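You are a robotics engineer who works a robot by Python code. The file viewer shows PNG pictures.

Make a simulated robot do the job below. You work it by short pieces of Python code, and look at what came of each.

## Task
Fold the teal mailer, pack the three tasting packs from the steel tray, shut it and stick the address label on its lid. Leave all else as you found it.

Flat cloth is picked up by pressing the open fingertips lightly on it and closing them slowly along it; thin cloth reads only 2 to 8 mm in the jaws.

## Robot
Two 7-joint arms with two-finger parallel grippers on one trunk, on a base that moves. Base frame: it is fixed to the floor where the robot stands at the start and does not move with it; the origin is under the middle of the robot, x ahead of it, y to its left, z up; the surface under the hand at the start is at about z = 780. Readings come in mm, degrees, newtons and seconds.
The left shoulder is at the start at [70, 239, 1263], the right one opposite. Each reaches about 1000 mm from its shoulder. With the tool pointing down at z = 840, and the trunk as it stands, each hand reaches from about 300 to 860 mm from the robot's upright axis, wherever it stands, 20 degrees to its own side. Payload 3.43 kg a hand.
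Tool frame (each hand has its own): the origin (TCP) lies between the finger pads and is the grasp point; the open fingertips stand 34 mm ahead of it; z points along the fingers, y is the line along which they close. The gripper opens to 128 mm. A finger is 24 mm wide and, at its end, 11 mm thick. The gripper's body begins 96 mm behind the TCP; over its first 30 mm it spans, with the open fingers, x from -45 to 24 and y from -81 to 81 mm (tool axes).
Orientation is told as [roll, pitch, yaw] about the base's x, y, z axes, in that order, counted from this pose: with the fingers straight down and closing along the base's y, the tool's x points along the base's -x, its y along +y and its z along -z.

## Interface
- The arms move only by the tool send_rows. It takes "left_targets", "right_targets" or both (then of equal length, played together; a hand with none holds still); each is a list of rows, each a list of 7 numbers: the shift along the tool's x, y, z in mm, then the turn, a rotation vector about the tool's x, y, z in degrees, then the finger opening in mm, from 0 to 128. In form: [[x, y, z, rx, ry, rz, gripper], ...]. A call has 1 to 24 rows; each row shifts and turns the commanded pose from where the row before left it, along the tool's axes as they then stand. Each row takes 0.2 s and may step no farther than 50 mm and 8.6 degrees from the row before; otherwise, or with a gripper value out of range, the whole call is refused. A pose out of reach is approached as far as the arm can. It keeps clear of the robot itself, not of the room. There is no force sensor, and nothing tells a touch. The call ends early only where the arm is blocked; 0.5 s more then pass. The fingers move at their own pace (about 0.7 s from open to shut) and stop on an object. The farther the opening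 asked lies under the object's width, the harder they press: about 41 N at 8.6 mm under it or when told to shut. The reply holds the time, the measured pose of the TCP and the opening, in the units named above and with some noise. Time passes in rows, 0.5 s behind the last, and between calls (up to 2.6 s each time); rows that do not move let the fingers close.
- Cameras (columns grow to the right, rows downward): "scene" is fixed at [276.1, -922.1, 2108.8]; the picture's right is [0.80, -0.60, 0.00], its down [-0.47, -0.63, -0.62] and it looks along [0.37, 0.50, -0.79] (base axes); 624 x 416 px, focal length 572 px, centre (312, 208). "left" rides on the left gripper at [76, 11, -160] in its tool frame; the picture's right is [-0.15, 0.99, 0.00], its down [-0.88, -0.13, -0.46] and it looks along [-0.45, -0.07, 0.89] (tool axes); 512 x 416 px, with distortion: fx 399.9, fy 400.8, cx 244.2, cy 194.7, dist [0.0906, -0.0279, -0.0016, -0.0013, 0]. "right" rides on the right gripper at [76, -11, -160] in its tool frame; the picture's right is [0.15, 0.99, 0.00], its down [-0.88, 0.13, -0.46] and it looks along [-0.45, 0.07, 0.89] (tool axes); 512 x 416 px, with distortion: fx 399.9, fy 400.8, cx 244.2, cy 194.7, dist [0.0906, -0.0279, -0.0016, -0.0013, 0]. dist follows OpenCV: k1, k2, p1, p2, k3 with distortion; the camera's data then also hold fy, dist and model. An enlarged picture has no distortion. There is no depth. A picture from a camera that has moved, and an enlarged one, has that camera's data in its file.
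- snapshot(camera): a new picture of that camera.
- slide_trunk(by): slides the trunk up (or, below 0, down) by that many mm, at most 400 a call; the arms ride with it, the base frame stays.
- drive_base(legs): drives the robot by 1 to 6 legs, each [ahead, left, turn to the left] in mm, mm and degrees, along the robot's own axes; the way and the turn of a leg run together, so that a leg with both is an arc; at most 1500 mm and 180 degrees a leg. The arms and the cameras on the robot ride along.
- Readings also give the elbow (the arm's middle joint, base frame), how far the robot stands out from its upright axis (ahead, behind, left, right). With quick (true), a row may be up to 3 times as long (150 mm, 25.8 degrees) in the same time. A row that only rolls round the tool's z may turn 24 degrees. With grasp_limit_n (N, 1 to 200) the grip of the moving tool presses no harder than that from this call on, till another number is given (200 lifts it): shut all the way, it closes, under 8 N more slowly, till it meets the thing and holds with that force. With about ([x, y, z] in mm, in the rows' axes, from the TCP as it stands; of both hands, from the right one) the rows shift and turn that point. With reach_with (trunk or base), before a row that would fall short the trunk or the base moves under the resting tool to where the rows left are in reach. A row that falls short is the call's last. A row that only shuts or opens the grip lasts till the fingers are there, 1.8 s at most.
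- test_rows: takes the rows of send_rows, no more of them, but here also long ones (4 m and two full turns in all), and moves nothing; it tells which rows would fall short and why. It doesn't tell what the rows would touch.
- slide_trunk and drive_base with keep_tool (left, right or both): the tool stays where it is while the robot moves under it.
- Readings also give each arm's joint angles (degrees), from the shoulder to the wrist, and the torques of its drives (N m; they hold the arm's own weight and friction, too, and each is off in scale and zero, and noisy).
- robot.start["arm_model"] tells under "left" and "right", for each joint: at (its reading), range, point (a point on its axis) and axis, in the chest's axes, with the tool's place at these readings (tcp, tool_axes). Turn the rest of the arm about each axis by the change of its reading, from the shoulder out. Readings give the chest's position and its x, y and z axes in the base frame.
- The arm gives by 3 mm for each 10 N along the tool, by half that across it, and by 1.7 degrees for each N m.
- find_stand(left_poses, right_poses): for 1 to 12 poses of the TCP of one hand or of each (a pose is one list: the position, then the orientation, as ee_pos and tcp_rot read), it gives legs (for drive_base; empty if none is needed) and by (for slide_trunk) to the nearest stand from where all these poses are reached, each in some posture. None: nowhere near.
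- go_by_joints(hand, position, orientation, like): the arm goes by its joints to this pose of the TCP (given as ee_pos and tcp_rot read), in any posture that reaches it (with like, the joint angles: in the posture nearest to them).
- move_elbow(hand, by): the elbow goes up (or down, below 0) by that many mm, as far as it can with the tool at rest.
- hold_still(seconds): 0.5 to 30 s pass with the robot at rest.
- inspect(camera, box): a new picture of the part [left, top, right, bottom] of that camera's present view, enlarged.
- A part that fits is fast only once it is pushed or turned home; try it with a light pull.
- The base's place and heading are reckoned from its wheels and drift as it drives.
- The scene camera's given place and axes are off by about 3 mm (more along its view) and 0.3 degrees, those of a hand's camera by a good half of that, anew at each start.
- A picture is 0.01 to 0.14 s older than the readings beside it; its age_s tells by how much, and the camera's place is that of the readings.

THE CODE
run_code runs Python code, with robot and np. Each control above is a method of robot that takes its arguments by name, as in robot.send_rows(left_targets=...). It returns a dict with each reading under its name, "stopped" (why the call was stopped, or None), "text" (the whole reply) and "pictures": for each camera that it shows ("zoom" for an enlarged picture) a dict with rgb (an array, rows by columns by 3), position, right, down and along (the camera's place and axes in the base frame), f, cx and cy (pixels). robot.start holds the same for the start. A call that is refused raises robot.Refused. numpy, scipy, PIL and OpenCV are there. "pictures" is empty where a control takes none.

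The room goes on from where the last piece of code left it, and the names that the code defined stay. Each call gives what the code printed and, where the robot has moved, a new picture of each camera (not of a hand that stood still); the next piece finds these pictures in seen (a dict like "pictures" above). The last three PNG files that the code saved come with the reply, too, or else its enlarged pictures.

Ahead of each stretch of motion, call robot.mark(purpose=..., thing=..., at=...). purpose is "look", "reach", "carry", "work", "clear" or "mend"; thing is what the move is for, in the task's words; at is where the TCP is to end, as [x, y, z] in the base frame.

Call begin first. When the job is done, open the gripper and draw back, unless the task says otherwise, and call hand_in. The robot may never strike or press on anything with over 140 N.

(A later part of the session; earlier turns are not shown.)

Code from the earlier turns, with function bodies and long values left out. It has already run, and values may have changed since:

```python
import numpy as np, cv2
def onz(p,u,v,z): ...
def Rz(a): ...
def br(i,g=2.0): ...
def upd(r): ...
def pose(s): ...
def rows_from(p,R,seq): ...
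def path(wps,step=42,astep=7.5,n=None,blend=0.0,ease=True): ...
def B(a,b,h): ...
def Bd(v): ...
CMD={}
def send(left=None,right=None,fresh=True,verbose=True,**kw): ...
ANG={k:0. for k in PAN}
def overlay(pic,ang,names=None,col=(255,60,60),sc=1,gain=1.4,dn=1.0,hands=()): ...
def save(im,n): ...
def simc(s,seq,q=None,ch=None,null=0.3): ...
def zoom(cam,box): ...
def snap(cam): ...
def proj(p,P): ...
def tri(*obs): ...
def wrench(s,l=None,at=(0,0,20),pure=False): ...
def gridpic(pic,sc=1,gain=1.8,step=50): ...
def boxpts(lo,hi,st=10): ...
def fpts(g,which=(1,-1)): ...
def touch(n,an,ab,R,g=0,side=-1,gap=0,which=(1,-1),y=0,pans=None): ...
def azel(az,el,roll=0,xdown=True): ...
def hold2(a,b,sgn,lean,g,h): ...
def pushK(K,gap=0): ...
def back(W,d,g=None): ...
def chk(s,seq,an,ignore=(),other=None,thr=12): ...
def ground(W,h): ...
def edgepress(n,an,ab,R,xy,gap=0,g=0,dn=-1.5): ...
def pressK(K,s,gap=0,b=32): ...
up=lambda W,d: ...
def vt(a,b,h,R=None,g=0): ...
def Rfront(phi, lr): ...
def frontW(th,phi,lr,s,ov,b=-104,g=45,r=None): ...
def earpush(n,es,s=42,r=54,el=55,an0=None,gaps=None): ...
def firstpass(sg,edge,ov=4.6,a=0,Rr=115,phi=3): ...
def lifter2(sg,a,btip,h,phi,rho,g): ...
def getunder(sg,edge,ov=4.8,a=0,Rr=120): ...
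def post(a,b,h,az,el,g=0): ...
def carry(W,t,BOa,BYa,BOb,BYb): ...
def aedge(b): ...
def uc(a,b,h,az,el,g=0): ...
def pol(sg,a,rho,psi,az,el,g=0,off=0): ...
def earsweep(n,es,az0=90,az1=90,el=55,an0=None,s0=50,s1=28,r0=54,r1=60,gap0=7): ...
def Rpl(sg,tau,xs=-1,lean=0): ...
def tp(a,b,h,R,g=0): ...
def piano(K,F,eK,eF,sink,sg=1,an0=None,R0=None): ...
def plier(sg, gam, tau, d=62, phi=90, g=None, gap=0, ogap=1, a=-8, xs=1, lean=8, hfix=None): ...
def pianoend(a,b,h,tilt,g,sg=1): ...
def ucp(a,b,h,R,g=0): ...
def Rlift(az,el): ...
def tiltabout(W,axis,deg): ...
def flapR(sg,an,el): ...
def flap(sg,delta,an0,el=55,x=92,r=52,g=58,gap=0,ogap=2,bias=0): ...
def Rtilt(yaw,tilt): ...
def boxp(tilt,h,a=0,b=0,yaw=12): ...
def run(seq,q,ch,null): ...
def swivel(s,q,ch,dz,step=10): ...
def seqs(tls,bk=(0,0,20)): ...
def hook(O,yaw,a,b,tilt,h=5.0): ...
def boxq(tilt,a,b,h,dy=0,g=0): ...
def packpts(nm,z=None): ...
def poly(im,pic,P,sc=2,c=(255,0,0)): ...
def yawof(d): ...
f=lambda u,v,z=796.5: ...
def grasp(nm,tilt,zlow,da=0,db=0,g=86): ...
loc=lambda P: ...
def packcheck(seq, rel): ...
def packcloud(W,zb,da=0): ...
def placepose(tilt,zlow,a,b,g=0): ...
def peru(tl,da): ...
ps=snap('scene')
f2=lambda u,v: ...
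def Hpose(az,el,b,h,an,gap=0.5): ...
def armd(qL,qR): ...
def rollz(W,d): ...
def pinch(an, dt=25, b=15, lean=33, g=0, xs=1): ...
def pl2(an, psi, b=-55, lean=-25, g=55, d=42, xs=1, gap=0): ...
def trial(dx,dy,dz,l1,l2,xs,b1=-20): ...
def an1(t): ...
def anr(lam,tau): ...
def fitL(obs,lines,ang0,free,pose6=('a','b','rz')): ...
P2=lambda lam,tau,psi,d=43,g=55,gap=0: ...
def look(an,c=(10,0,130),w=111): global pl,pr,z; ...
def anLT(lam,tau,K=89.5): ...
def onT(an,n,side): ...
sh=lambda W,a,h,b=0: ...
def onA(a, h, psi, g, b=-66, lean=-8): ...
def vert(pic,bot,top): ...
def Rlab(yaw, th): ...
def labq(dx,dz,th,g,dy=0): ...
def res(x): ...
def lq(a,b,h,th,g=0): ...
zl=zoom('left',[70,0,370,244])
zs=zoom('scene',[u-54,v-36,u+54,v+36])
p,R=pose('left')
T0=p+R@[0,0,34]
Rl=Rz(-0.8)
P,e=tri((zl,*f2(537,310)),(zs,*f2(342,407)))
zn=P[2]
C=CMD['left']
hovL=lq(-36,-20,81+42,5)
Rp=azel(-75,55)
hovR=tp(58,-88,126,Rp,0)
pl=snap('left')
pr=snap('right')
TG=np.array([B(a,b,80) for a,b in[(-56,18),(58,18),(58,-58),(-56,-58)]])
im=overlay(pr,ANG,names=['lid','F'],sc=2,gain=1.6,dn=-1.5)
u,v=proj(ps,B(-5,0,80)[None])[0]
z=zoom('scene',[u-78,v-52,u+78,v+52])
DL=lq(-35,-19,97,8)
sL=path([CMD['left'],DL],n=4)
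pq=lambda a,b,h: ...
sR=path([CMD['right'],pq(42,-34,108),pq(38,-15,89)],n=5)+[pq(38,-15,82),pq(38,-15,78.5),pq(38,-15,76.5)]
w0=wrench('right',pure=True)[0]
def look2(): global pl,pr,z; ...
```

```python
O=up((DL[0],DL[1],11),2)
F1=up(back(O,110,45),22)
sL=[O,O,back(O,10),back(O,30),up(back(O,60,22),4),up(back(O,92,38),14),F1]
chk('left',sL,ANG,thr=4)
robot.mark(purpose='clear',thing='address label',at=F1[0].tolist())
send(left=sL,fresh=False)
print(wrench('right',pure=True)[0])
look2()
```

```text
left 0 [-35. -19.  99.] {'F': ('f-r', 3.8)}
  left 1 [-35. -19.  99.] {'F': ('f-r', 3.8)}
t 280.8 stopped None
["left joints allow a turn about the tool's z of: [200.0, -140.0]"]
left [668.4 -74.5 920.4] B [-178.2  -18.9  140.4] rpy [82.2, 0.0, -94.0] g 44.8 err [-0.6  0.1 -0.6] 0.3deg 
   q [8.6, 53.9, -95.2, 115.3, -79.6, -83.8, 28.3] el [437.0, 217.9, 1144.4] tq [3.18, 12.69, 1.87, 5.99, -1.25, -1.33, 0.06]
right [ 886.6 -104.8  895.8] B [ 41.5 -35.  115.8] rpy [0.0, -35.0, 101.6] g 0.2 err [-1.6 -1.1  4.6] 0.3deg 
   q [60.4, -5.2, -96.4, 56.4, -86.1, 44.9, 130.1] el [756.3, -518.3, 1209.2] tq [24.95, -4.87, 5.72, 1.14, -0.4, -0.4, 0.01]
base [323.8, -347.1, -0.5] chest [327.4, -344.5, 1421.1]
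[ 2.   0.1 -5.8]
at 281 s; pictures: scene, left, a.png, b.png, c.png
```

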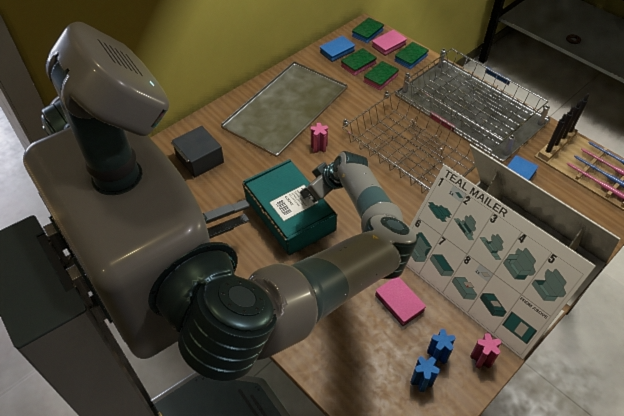

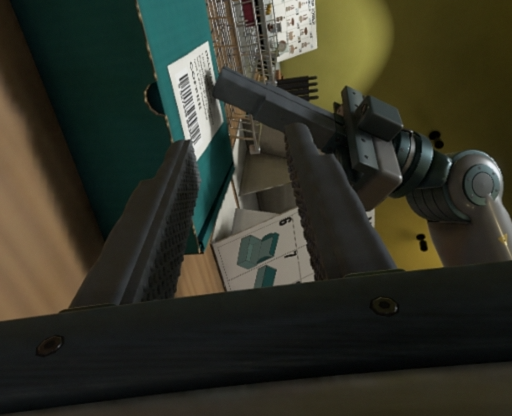

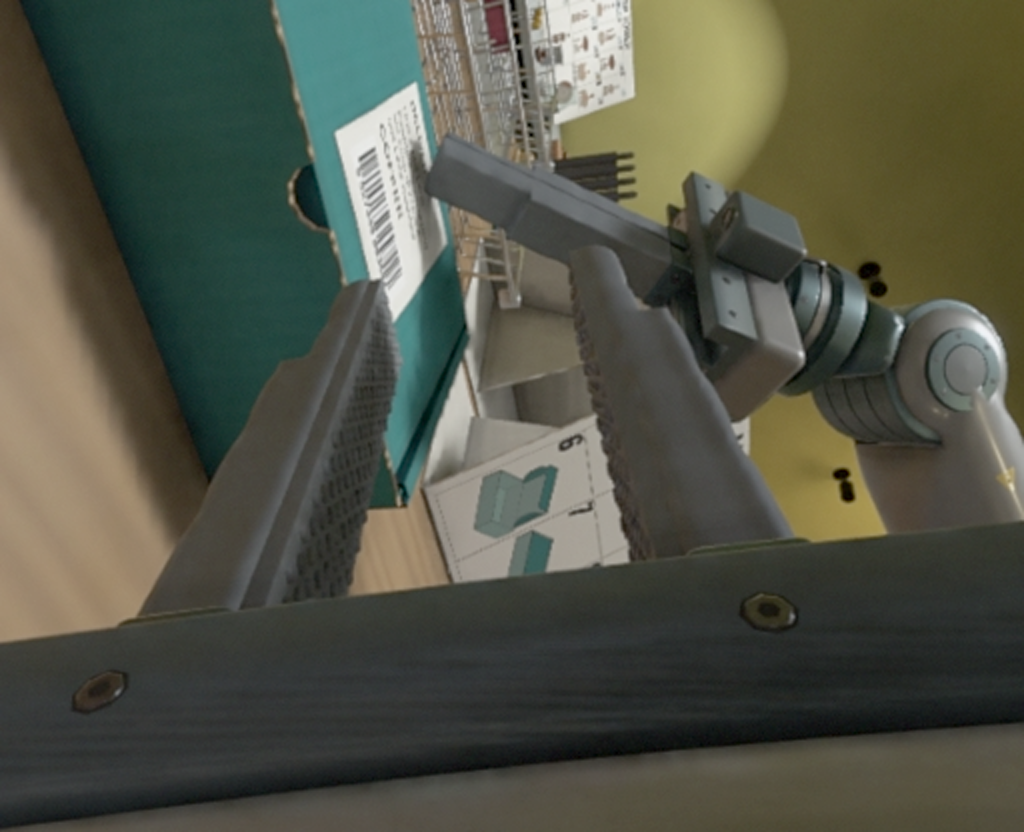

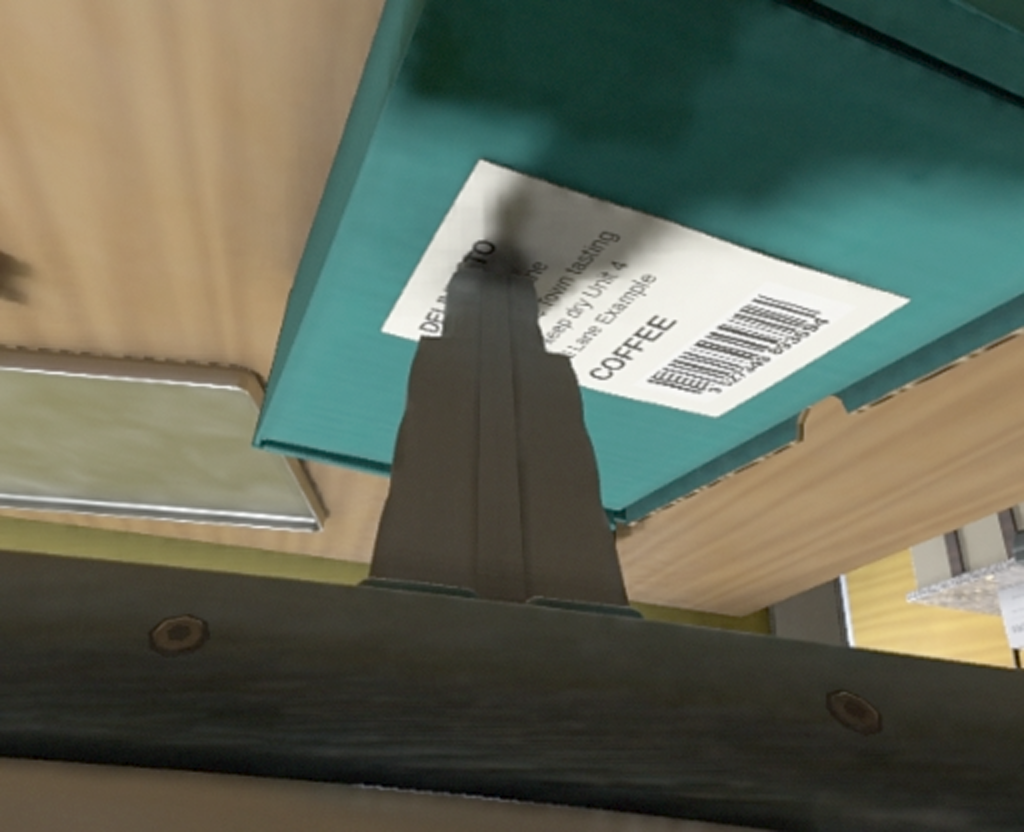

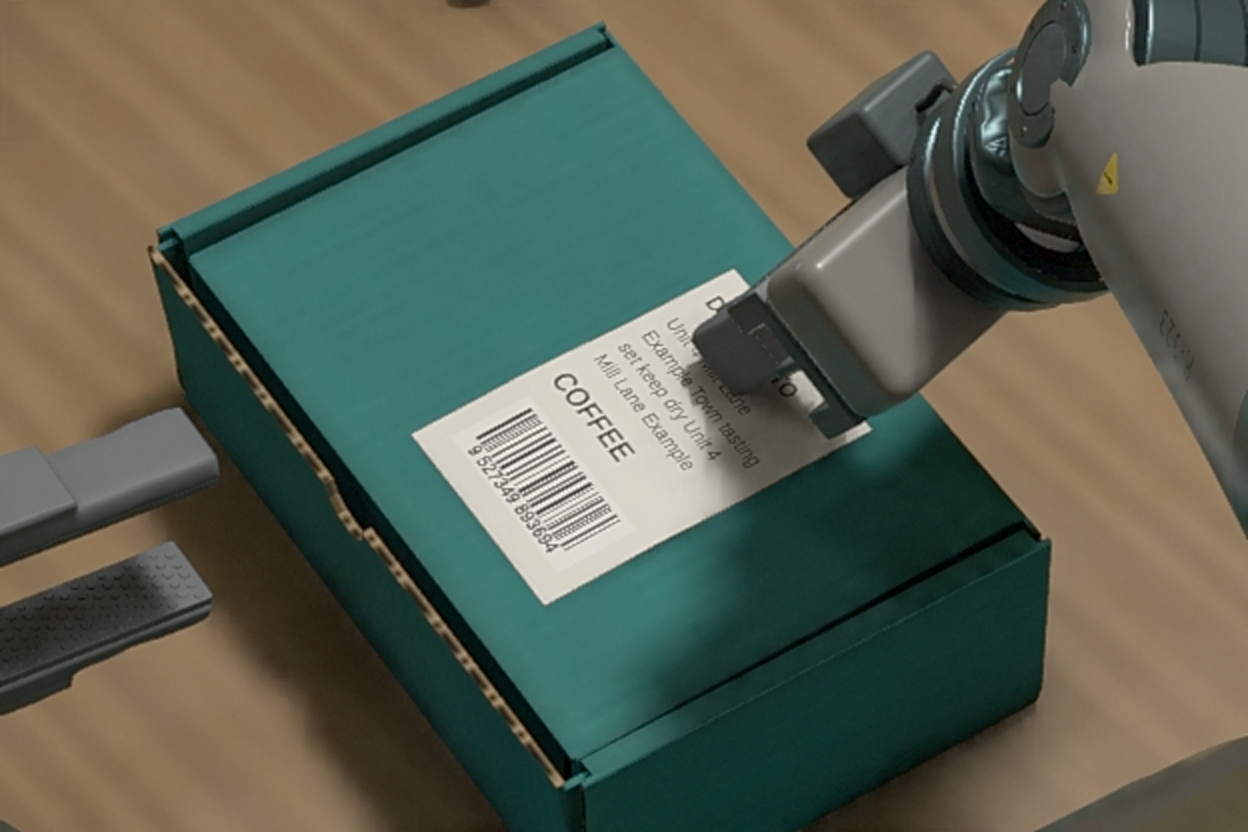

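```python
sR=[pq(38,-15,74.5),pq(38,-15,74.2),pq(38,-15,74.2),pq(37,-15,82),pq(26,-15,88),pq(8,-15,88),pq(0,-15,82),pq(0,-15,76),pq(0,-15,73),pq(0,-15,73)]
robot.mark(purpose='work',thing='address label',at=sR[-1][0].tolist())
send(right=sR,fresh=False)
print(wrench('right',pure=True)[0])
look2()
```

```text
t 283.0 stopped None
["right joints allow a turn about the tool's z of: [30.0, -310.0]"]
left [669.1 -73.9 920.6] B [-177.6  -18.2  140.6] rpy [82.3, 0.0, -93.9] g 44.8 err [ 0.   0.8 -0.4] 0.4deg 
   q [8.6, 53.9, -95.3, 115.1, -79.7, -83.9, 28.5] el [435.8, 217.3, 1146.1] tq [3.63, 13.11, 2.19, 6.09, -1.21, -1.11, 0.06]
right [ 847.8 -103.6  894.9] B [  2.7 -36.3 114.9] rpy [-0.1, -35.2, 101.5] g 0.2 err [-2.4 -2.5  7.2] 0.3deg 
   q [60.6, -3.1, -99.7, 65.1, -91.5, 41.7, 139.6] el [760.1, -533.4, 1206.6] tq [20.74, -4.94, 4.55, 0.26, -0.48, 0.15, -0.02]
base [323.8, -347.2, -0.6] chest [325.0, -343.7, 1420.2]
[  1.2   2.  -11.9]
at 283 s; pictures: scene, right, a.png, b.png, c.png
```

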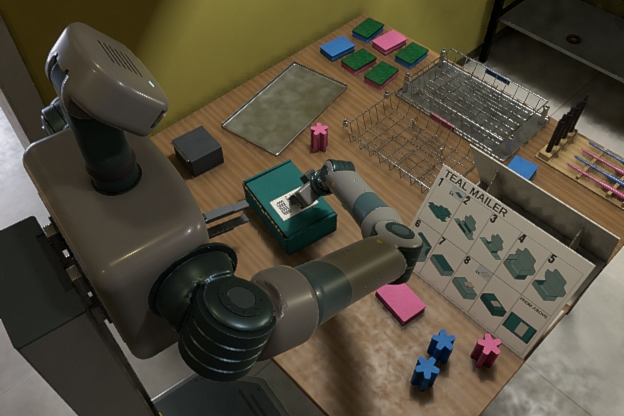

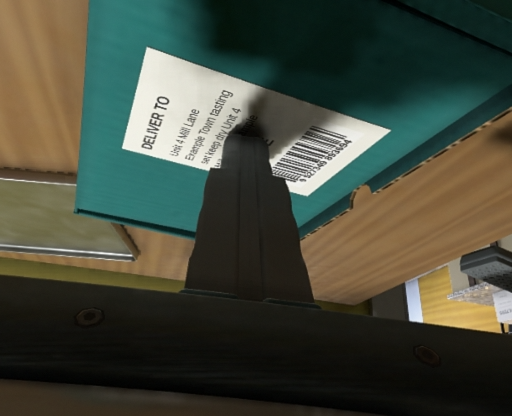

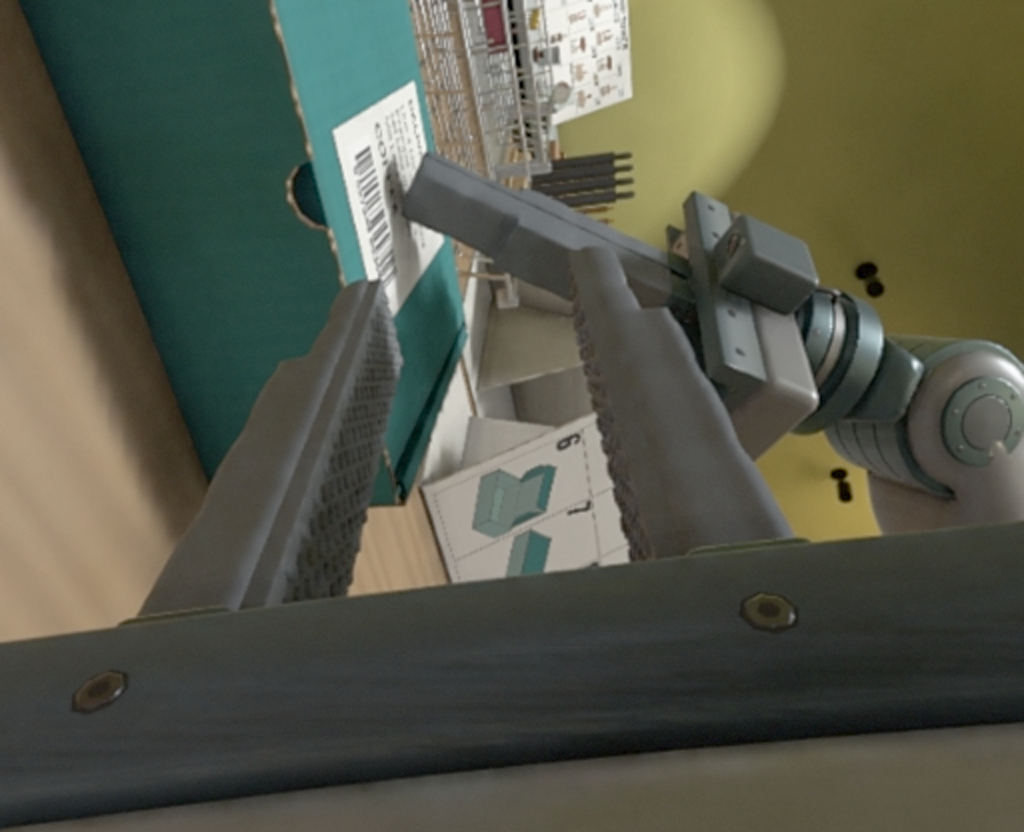

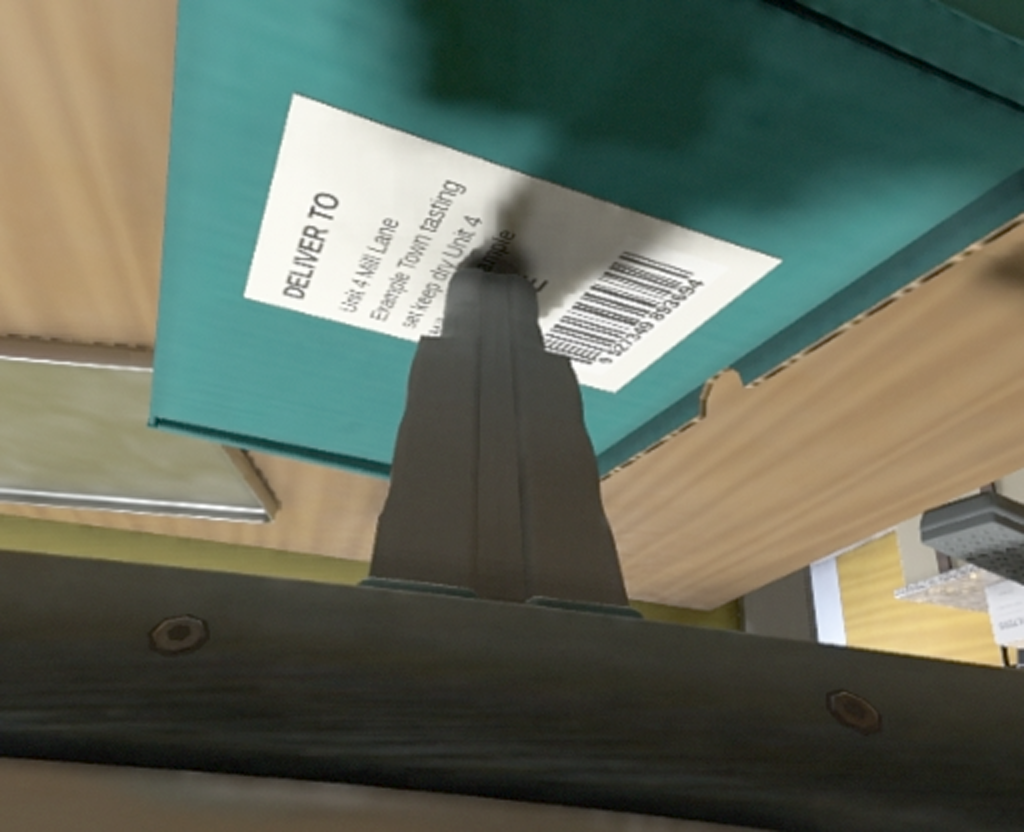

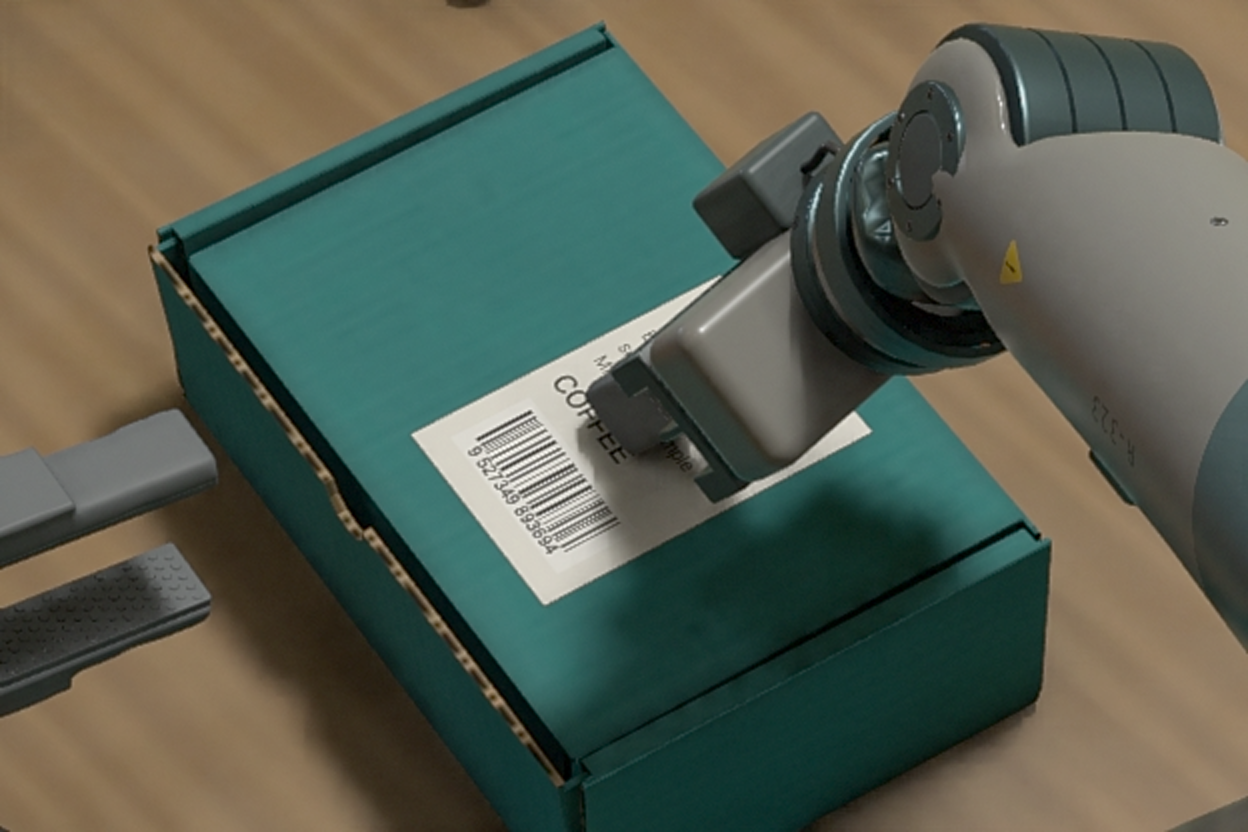

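```python
sR=[pq(-1,-15,81),pq(-12,-15,87),pq(-30,-15,87),pq(-38,-15,81),pq(-38,-15,75),pq(-38,-15,72),pq(-38,-15,72)]
chk('right',sR[-1:],ANG,ignore=('lid',),other=CMD['left'],thr=6)
robot.mark(purpose='work',thing='address label',at=sR[-1][0].tolist())
send(right=sR,fresh=False)
print(wrench('right',pure=True)[0])
look2()
```

```text
t 284.4 stopped None
["right joints allow a turn about the tool's z of: [20.0, -320.0]"]
left [669.6 -73.6 920.5] B [-177.1  -17.9  140.5] rpy [82.3, 0.0, -93.9] g 44.8 err [ 0.5  1.1 -0.5] 0.4deg 
   q [8.6, 53.9, -95.3, 115.1, -79.8, -83.9, 28.5] el [435.8, 217.3, 1146.1] tq [3.45, 12.97, 2.52, 6.14, -1.14, -1.21, 0.11]
right [811.6 -99.9 893. ] B [-33.7 -34.9 113. ] rpy [-0.2, -35.2, 101.5] g 0.2 err [-0.7 -1.1  6.3] 0.3deg 
   q [60.7, -2.0, -102.6, 72.6, -98.4, 39.5, 149.8] el [759.8, -541.7, 1206.8] tq [20.18, -5.3, 4.98, 1.39, -0.01, 0.3, 0.02]
base [323.9, -347.1, -0.6] chest [326.4, -344.7, 1420.6]
[-0.5  1.1 -9.7]
at 284 s; pictures: scene, right, a.png, b.png, c.png
```

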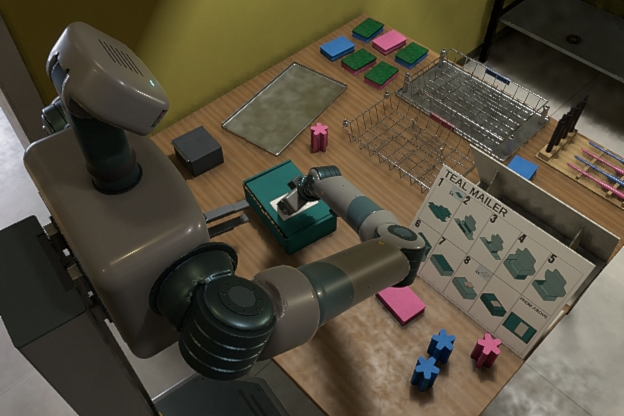

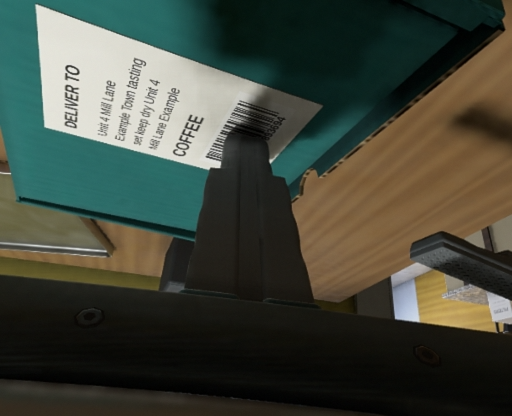

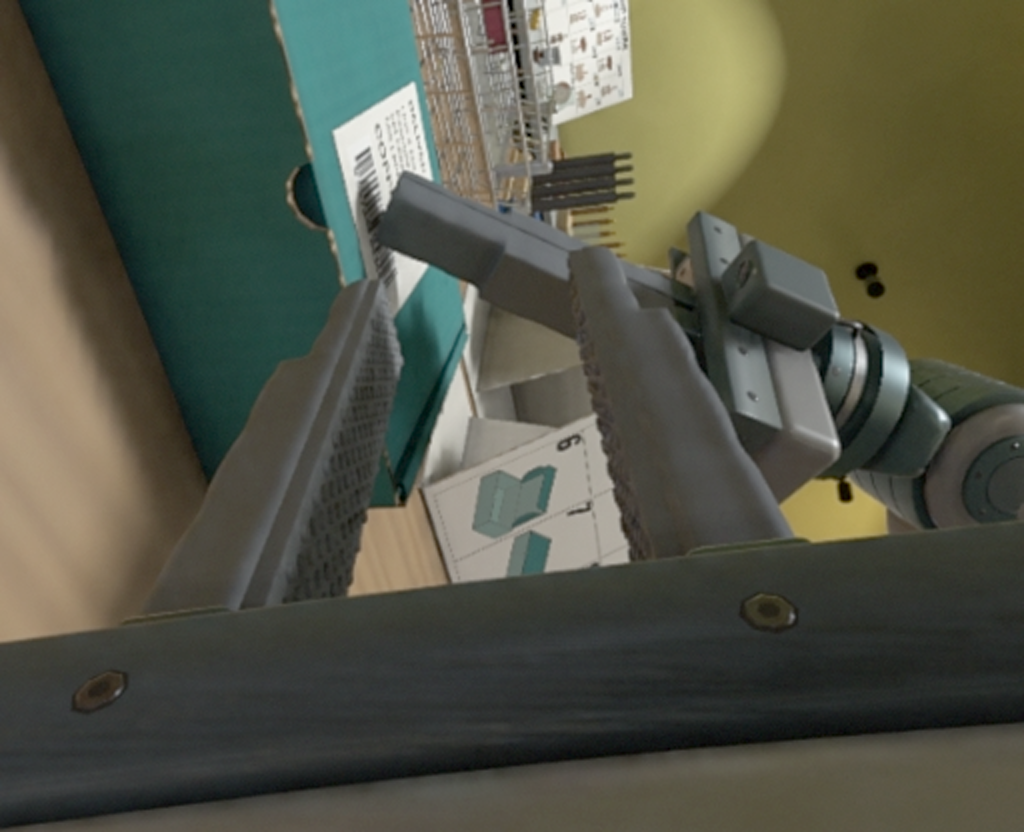

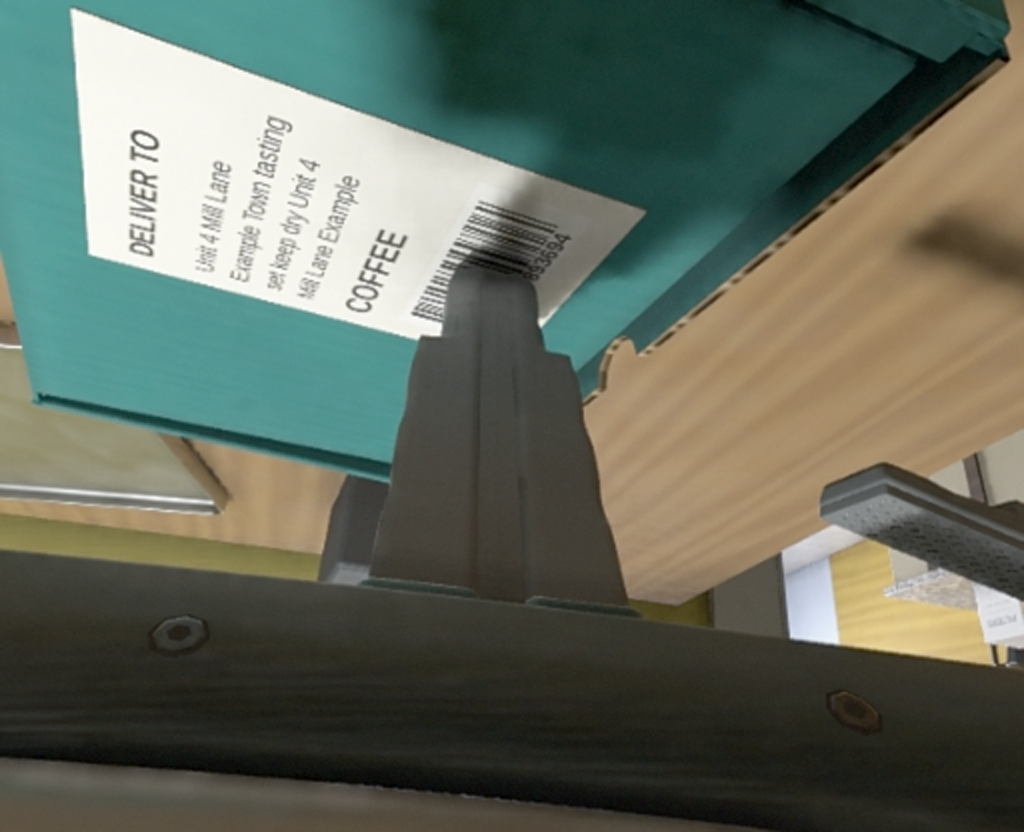

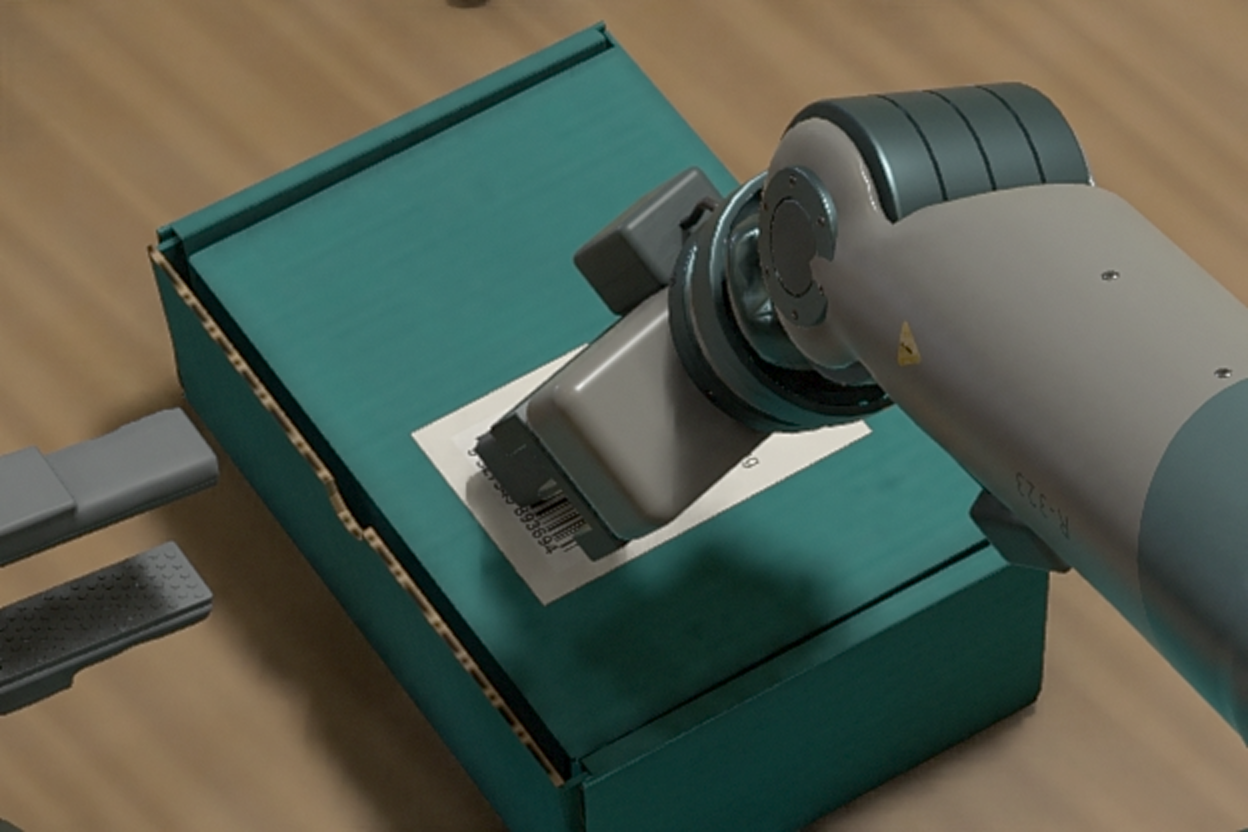

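```python
an=dict(ANG)
oS=[(z,*f2(570,755),'lid',(312.5,-114),-1.5),(z,*f2(1040,701),'base',(80.7,-123.5),-1.5),(z,*f2(560,783),'F',(-157.5,-120.5),0),(z,*f2(152,250),'F',(-157.5,120.5),0),(z,*f2(181,394),'F',(-79.3,120.5),-1.5),(z,*f2(603,23),'oL',(80.7,201.5),-1),(z,*f2(160,230),'oL',(-80.7,201.5),-1),(z,*f2(571,786),'oR',(-80.7,-201.5),-1),(z,*f2(188,257),'lid',(312.5,114),-1.5)]
fitL(oS,[],an,['K','lid','F'])
u,v=proj(ps,B(-84,-120,45)[None])[0];za=zoom('scene',[u-27,v-18,u+27,v+18]);save(gridpic(za,2,2.0),'/tmp/a.png')
save(gridpic(zoom('right',[426,0,512,70]),2,2.2),'/tmp/b.png')
u,v=proj(ps,B(-84,120,50)[None])[0];save(gridpic(zoom('scene',[u-27,v-18,u+27,v+18]),2,2.0),'/tmp/c.png')
```

```text
{'K': 90.0, 'lid': 91.7, 'F': 86.5, 'a': -6.4, 'b': 6.6, 'rz': -0.1} pts [2.4 0.6 0.8 2.4 1.8 1.2 1.5 1.1 2. ] lines []
at 284 s; pictures: a.png, b.png, c.png
```

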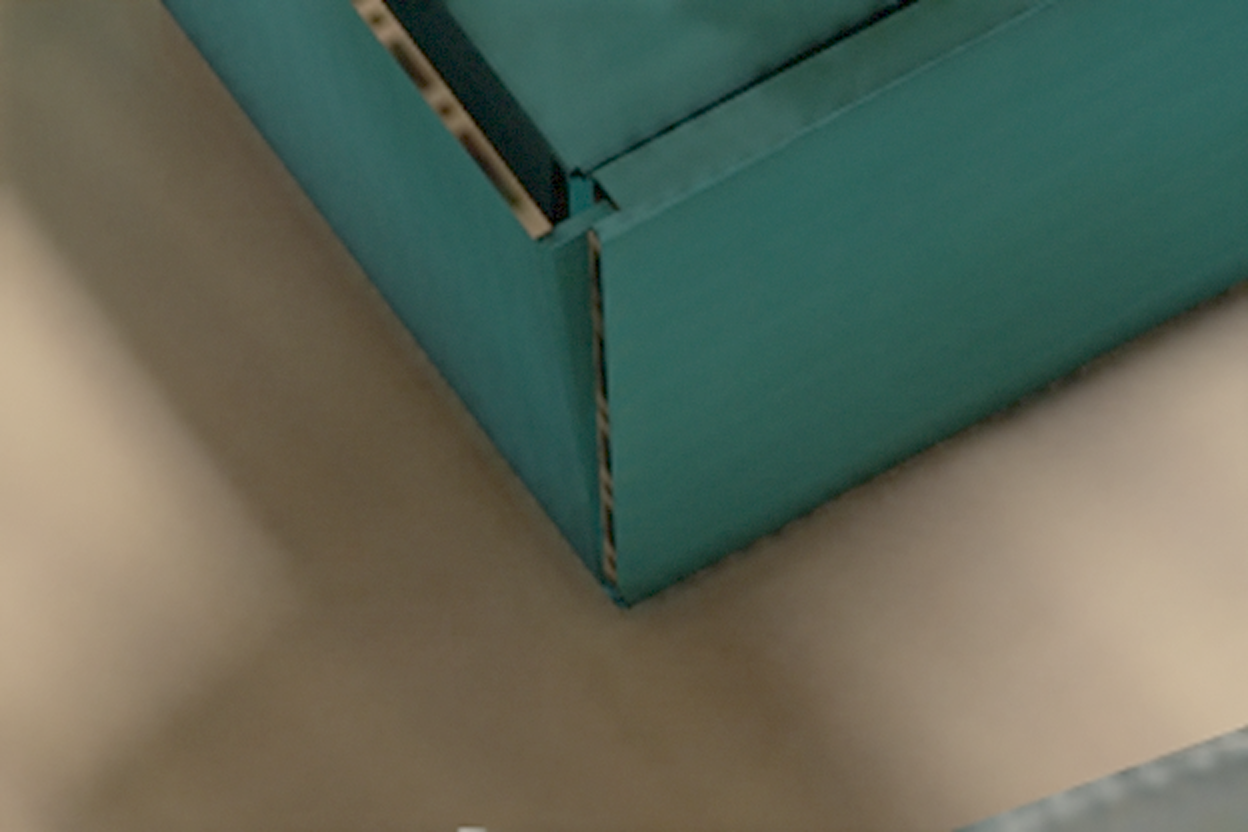

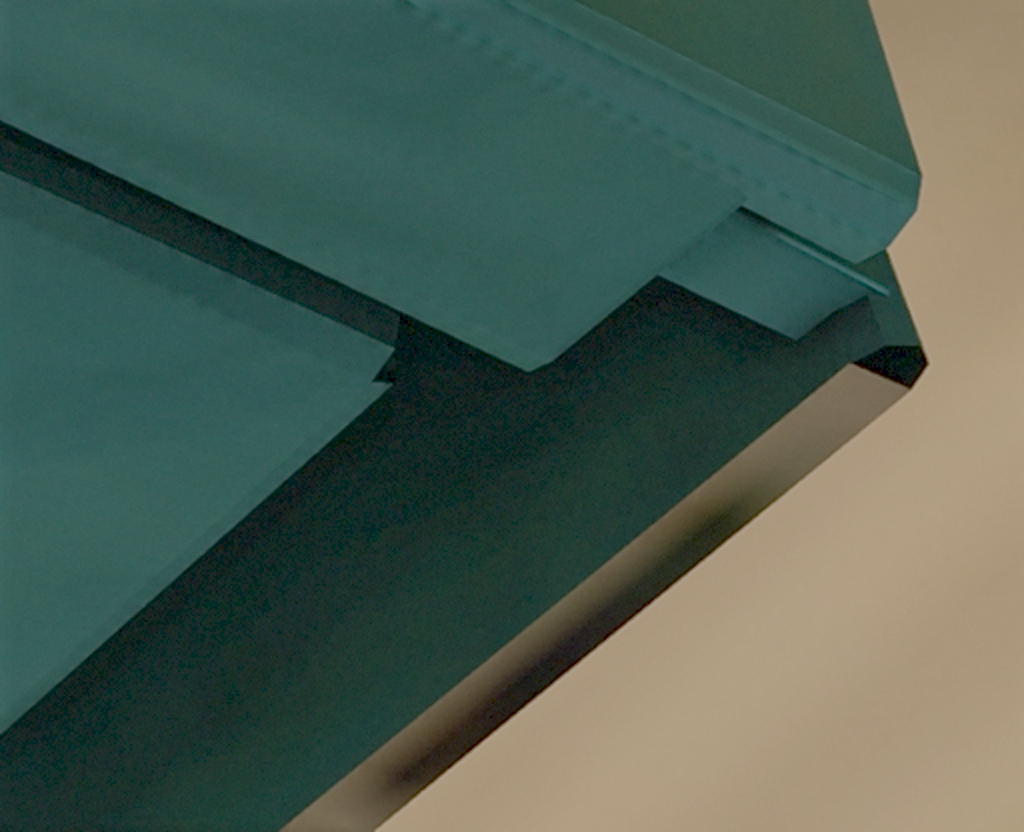

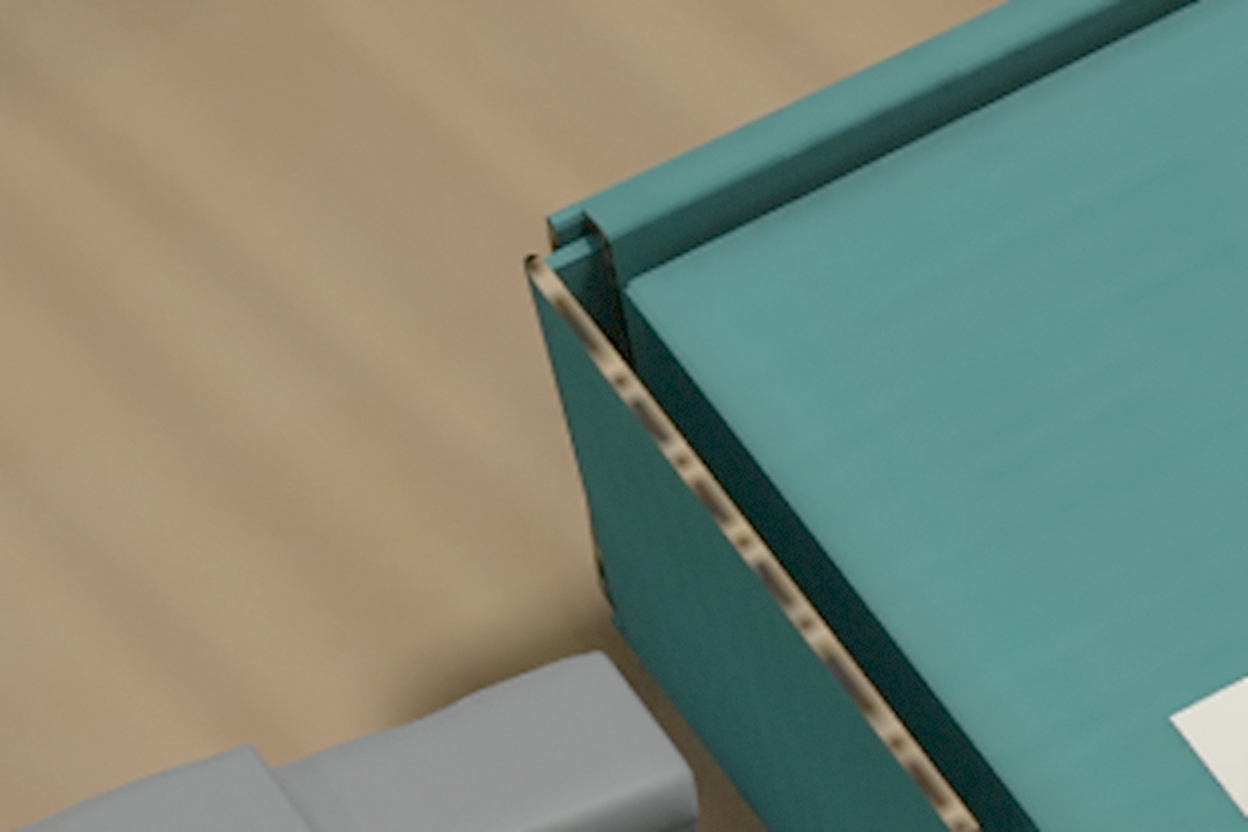

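```python
C=CMD['right'];Rr=C[1]
FR=tp(-10,-190,230,Rr,80)
sR=[pq(-38,-15,82),pq(-38,-19,100)]+path([pq(-38,-19,100),tp(-30,-70,165,Rr,40),FR],step=42)
CL=CMD['left'];FL=(CL[0]+Bd([-20,45,70]),CL[1],80)
sL=path([CL,FL],n=len(sR))
chk('right',sR[2:],ANG,other=sL[2:],thr=20);chk('left',sL,ANG,thr=20)
print(simc('right',sR)[1:3],simc('left',sL)[:3])
tt=robot.test_rows(left_targets=rows_from(*pose('left'),sL),right_targets=rows_from(*pose('right'),sR))['text'];print(tt)
if 'every row' in tt:
    robot.mark(purpose='clear',thing='teal mailer',at=FR[0].tolist())
    send(left=sL,right=sR,fresh=False)
    look2()
```

```text
(np.float64(0.0), array([ 64.,  24., -86., 103., -98.,  58., 152.])) (183, np.float64(0.1), array([-29.,  59., -49., 127., -86., -62.,  25.]))
every row is in reach
t 287.7 stopped None
["left joints allow a turn about the tool's z of: [200.0, -140.0]", "right joints allow a turn about the tool's z of: [20.0, -320.0]"]
left [650.9 -29.4 989.7] B [-198.6   25.   209.7] rpy [82.3, 0.1, -94.0] g 80.2 err [-1.  -1.  -1.3] 0.4deg 
   q [6.9, 65.1, -95.1, 126.9, -82.1, -84.2, 27.7] el [419.1, 264.9, 1212.2] tq [2.21, 15.72, 2.19, 6.15, -1.25, -1.18, 0.06]
right [ 827.6 -276.3 1036.7] B [  -6.3 -209.9  256.7] rpy [0.2, -34.6, 101.1] g 80.1 err [-1.3 -1.1 -1.2] 0.4deg 
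   q [74.7, 23.6, -99.3, 104.1, -93.4, 46.3, 154.9] el [779.8, -729.9, 1306.8] tq [25.4, -1.69, 9.79, 1.6, 0.19, -0.77, -0.03]
base [323.8, -347.1, -0.5] chest [327.8, -344.0, 1420.7]
at 288 s; pictures: scene, right, left, a.png, b.png, c.png
```

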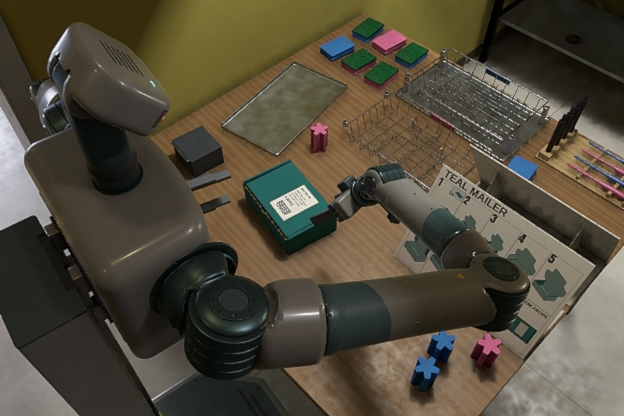

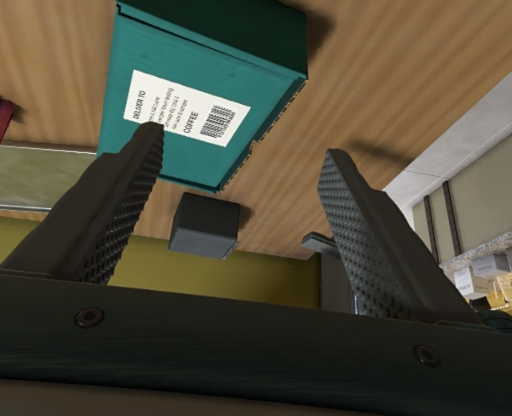

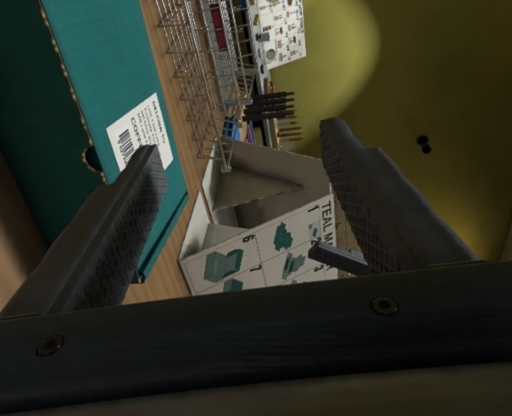

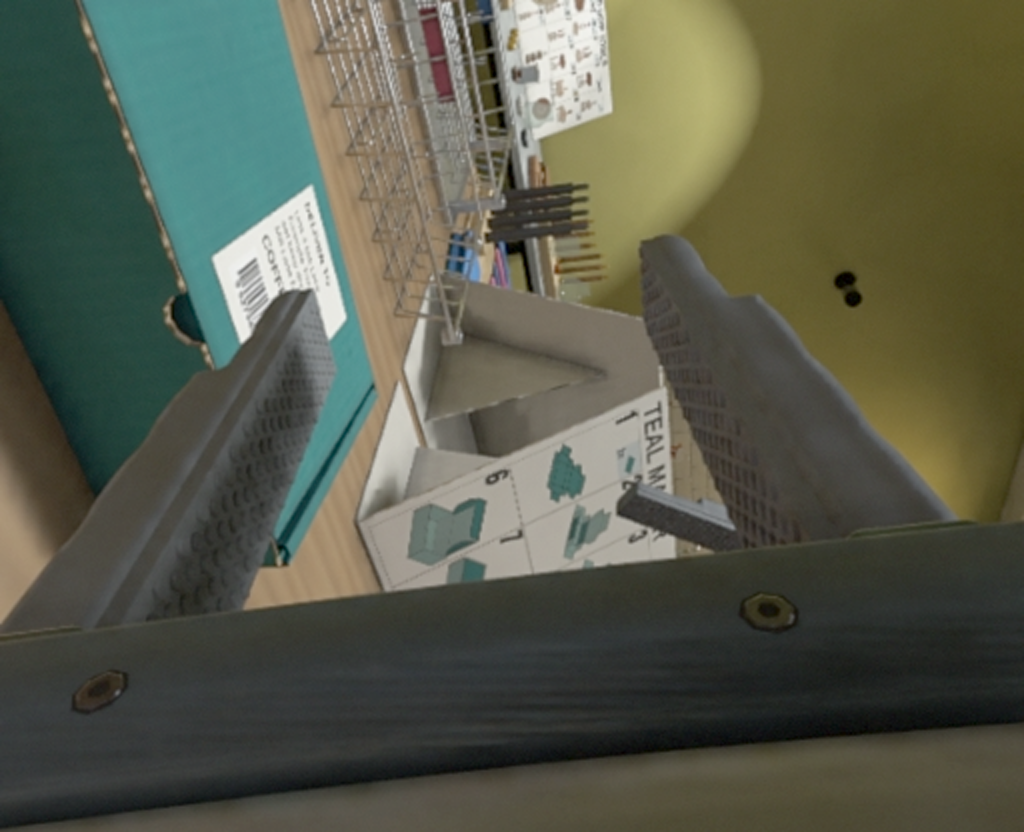

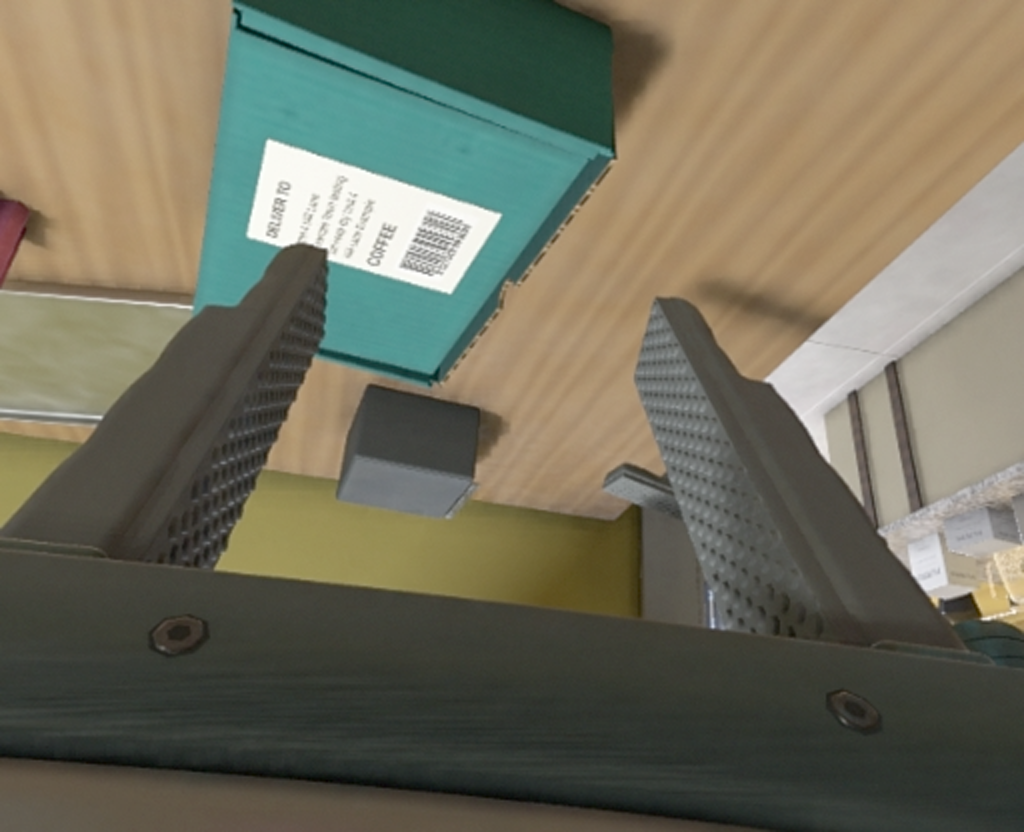

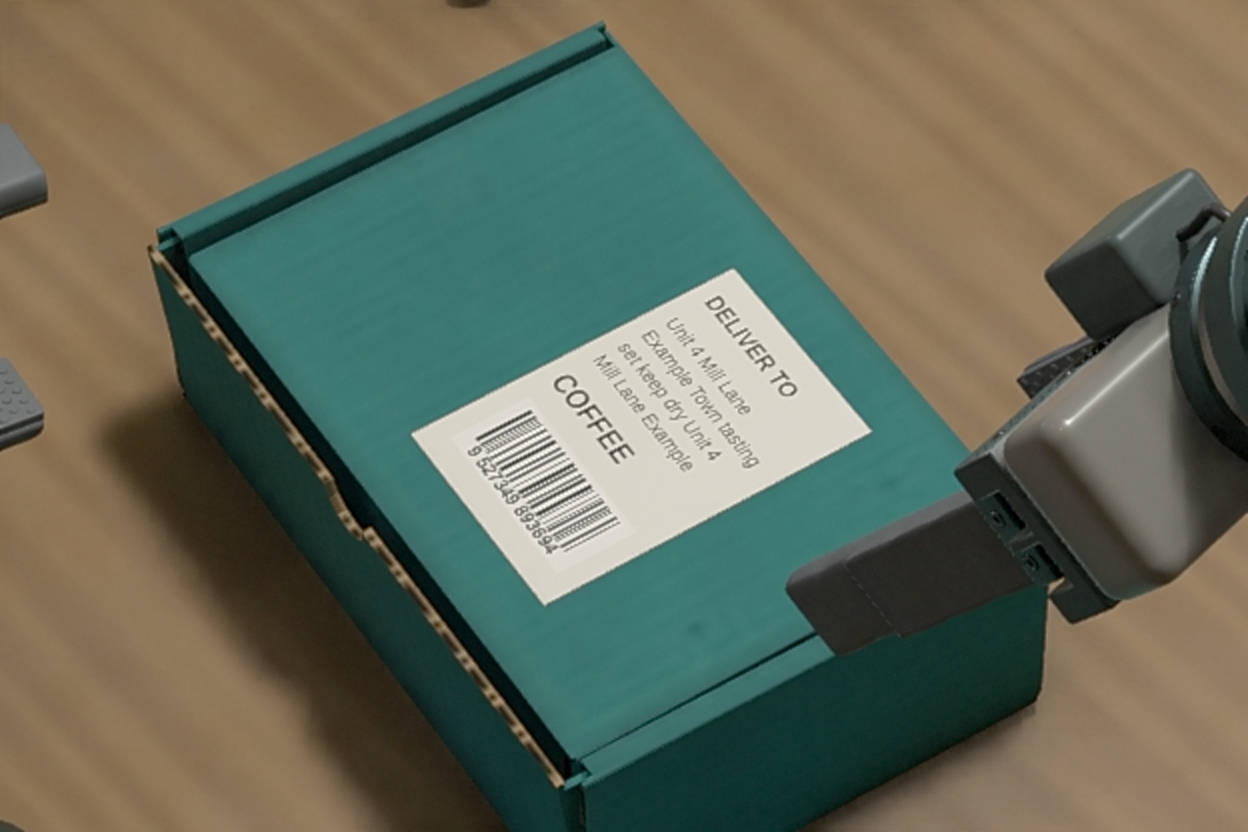

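```python
z0=z['rgb'].astype(float)
upd(robot.hold_still(seconds=4))
u,v=proj(ps,B(-5,-10,80)[None])[0];z=zoom('scene',[u-66,v-44,u+66,v+44])
print('change',np.abs(cv2.GaussianBlur(z['rgb'].astype(float)-z0,(0,0),2)).max())
now=snap('scene')['rgb'];st=robot.start['pictures']['scene']['rgb']
up2=lambda im:cv2.resize(br(im,1.25),None,fx=2,fy=2,interpolation=cv2.INTER_CUBIC)
save(up2(st),'/tmp/a.png');save(up2(now),'/tmp/b.png')
d=np.abs(cv2.GaussianBlur(now.astype(float)-st.astype(float),(0,0),1)).max(2)
save(cv2.resize(np.clip(d*4,0,255).astype(np.uint8),None,fx=2,fy=2),'/tmp/c.png')
```

```text
change 8.033548639202799
at 292 s; pictures: scene, a.png, b.png, c.png
```

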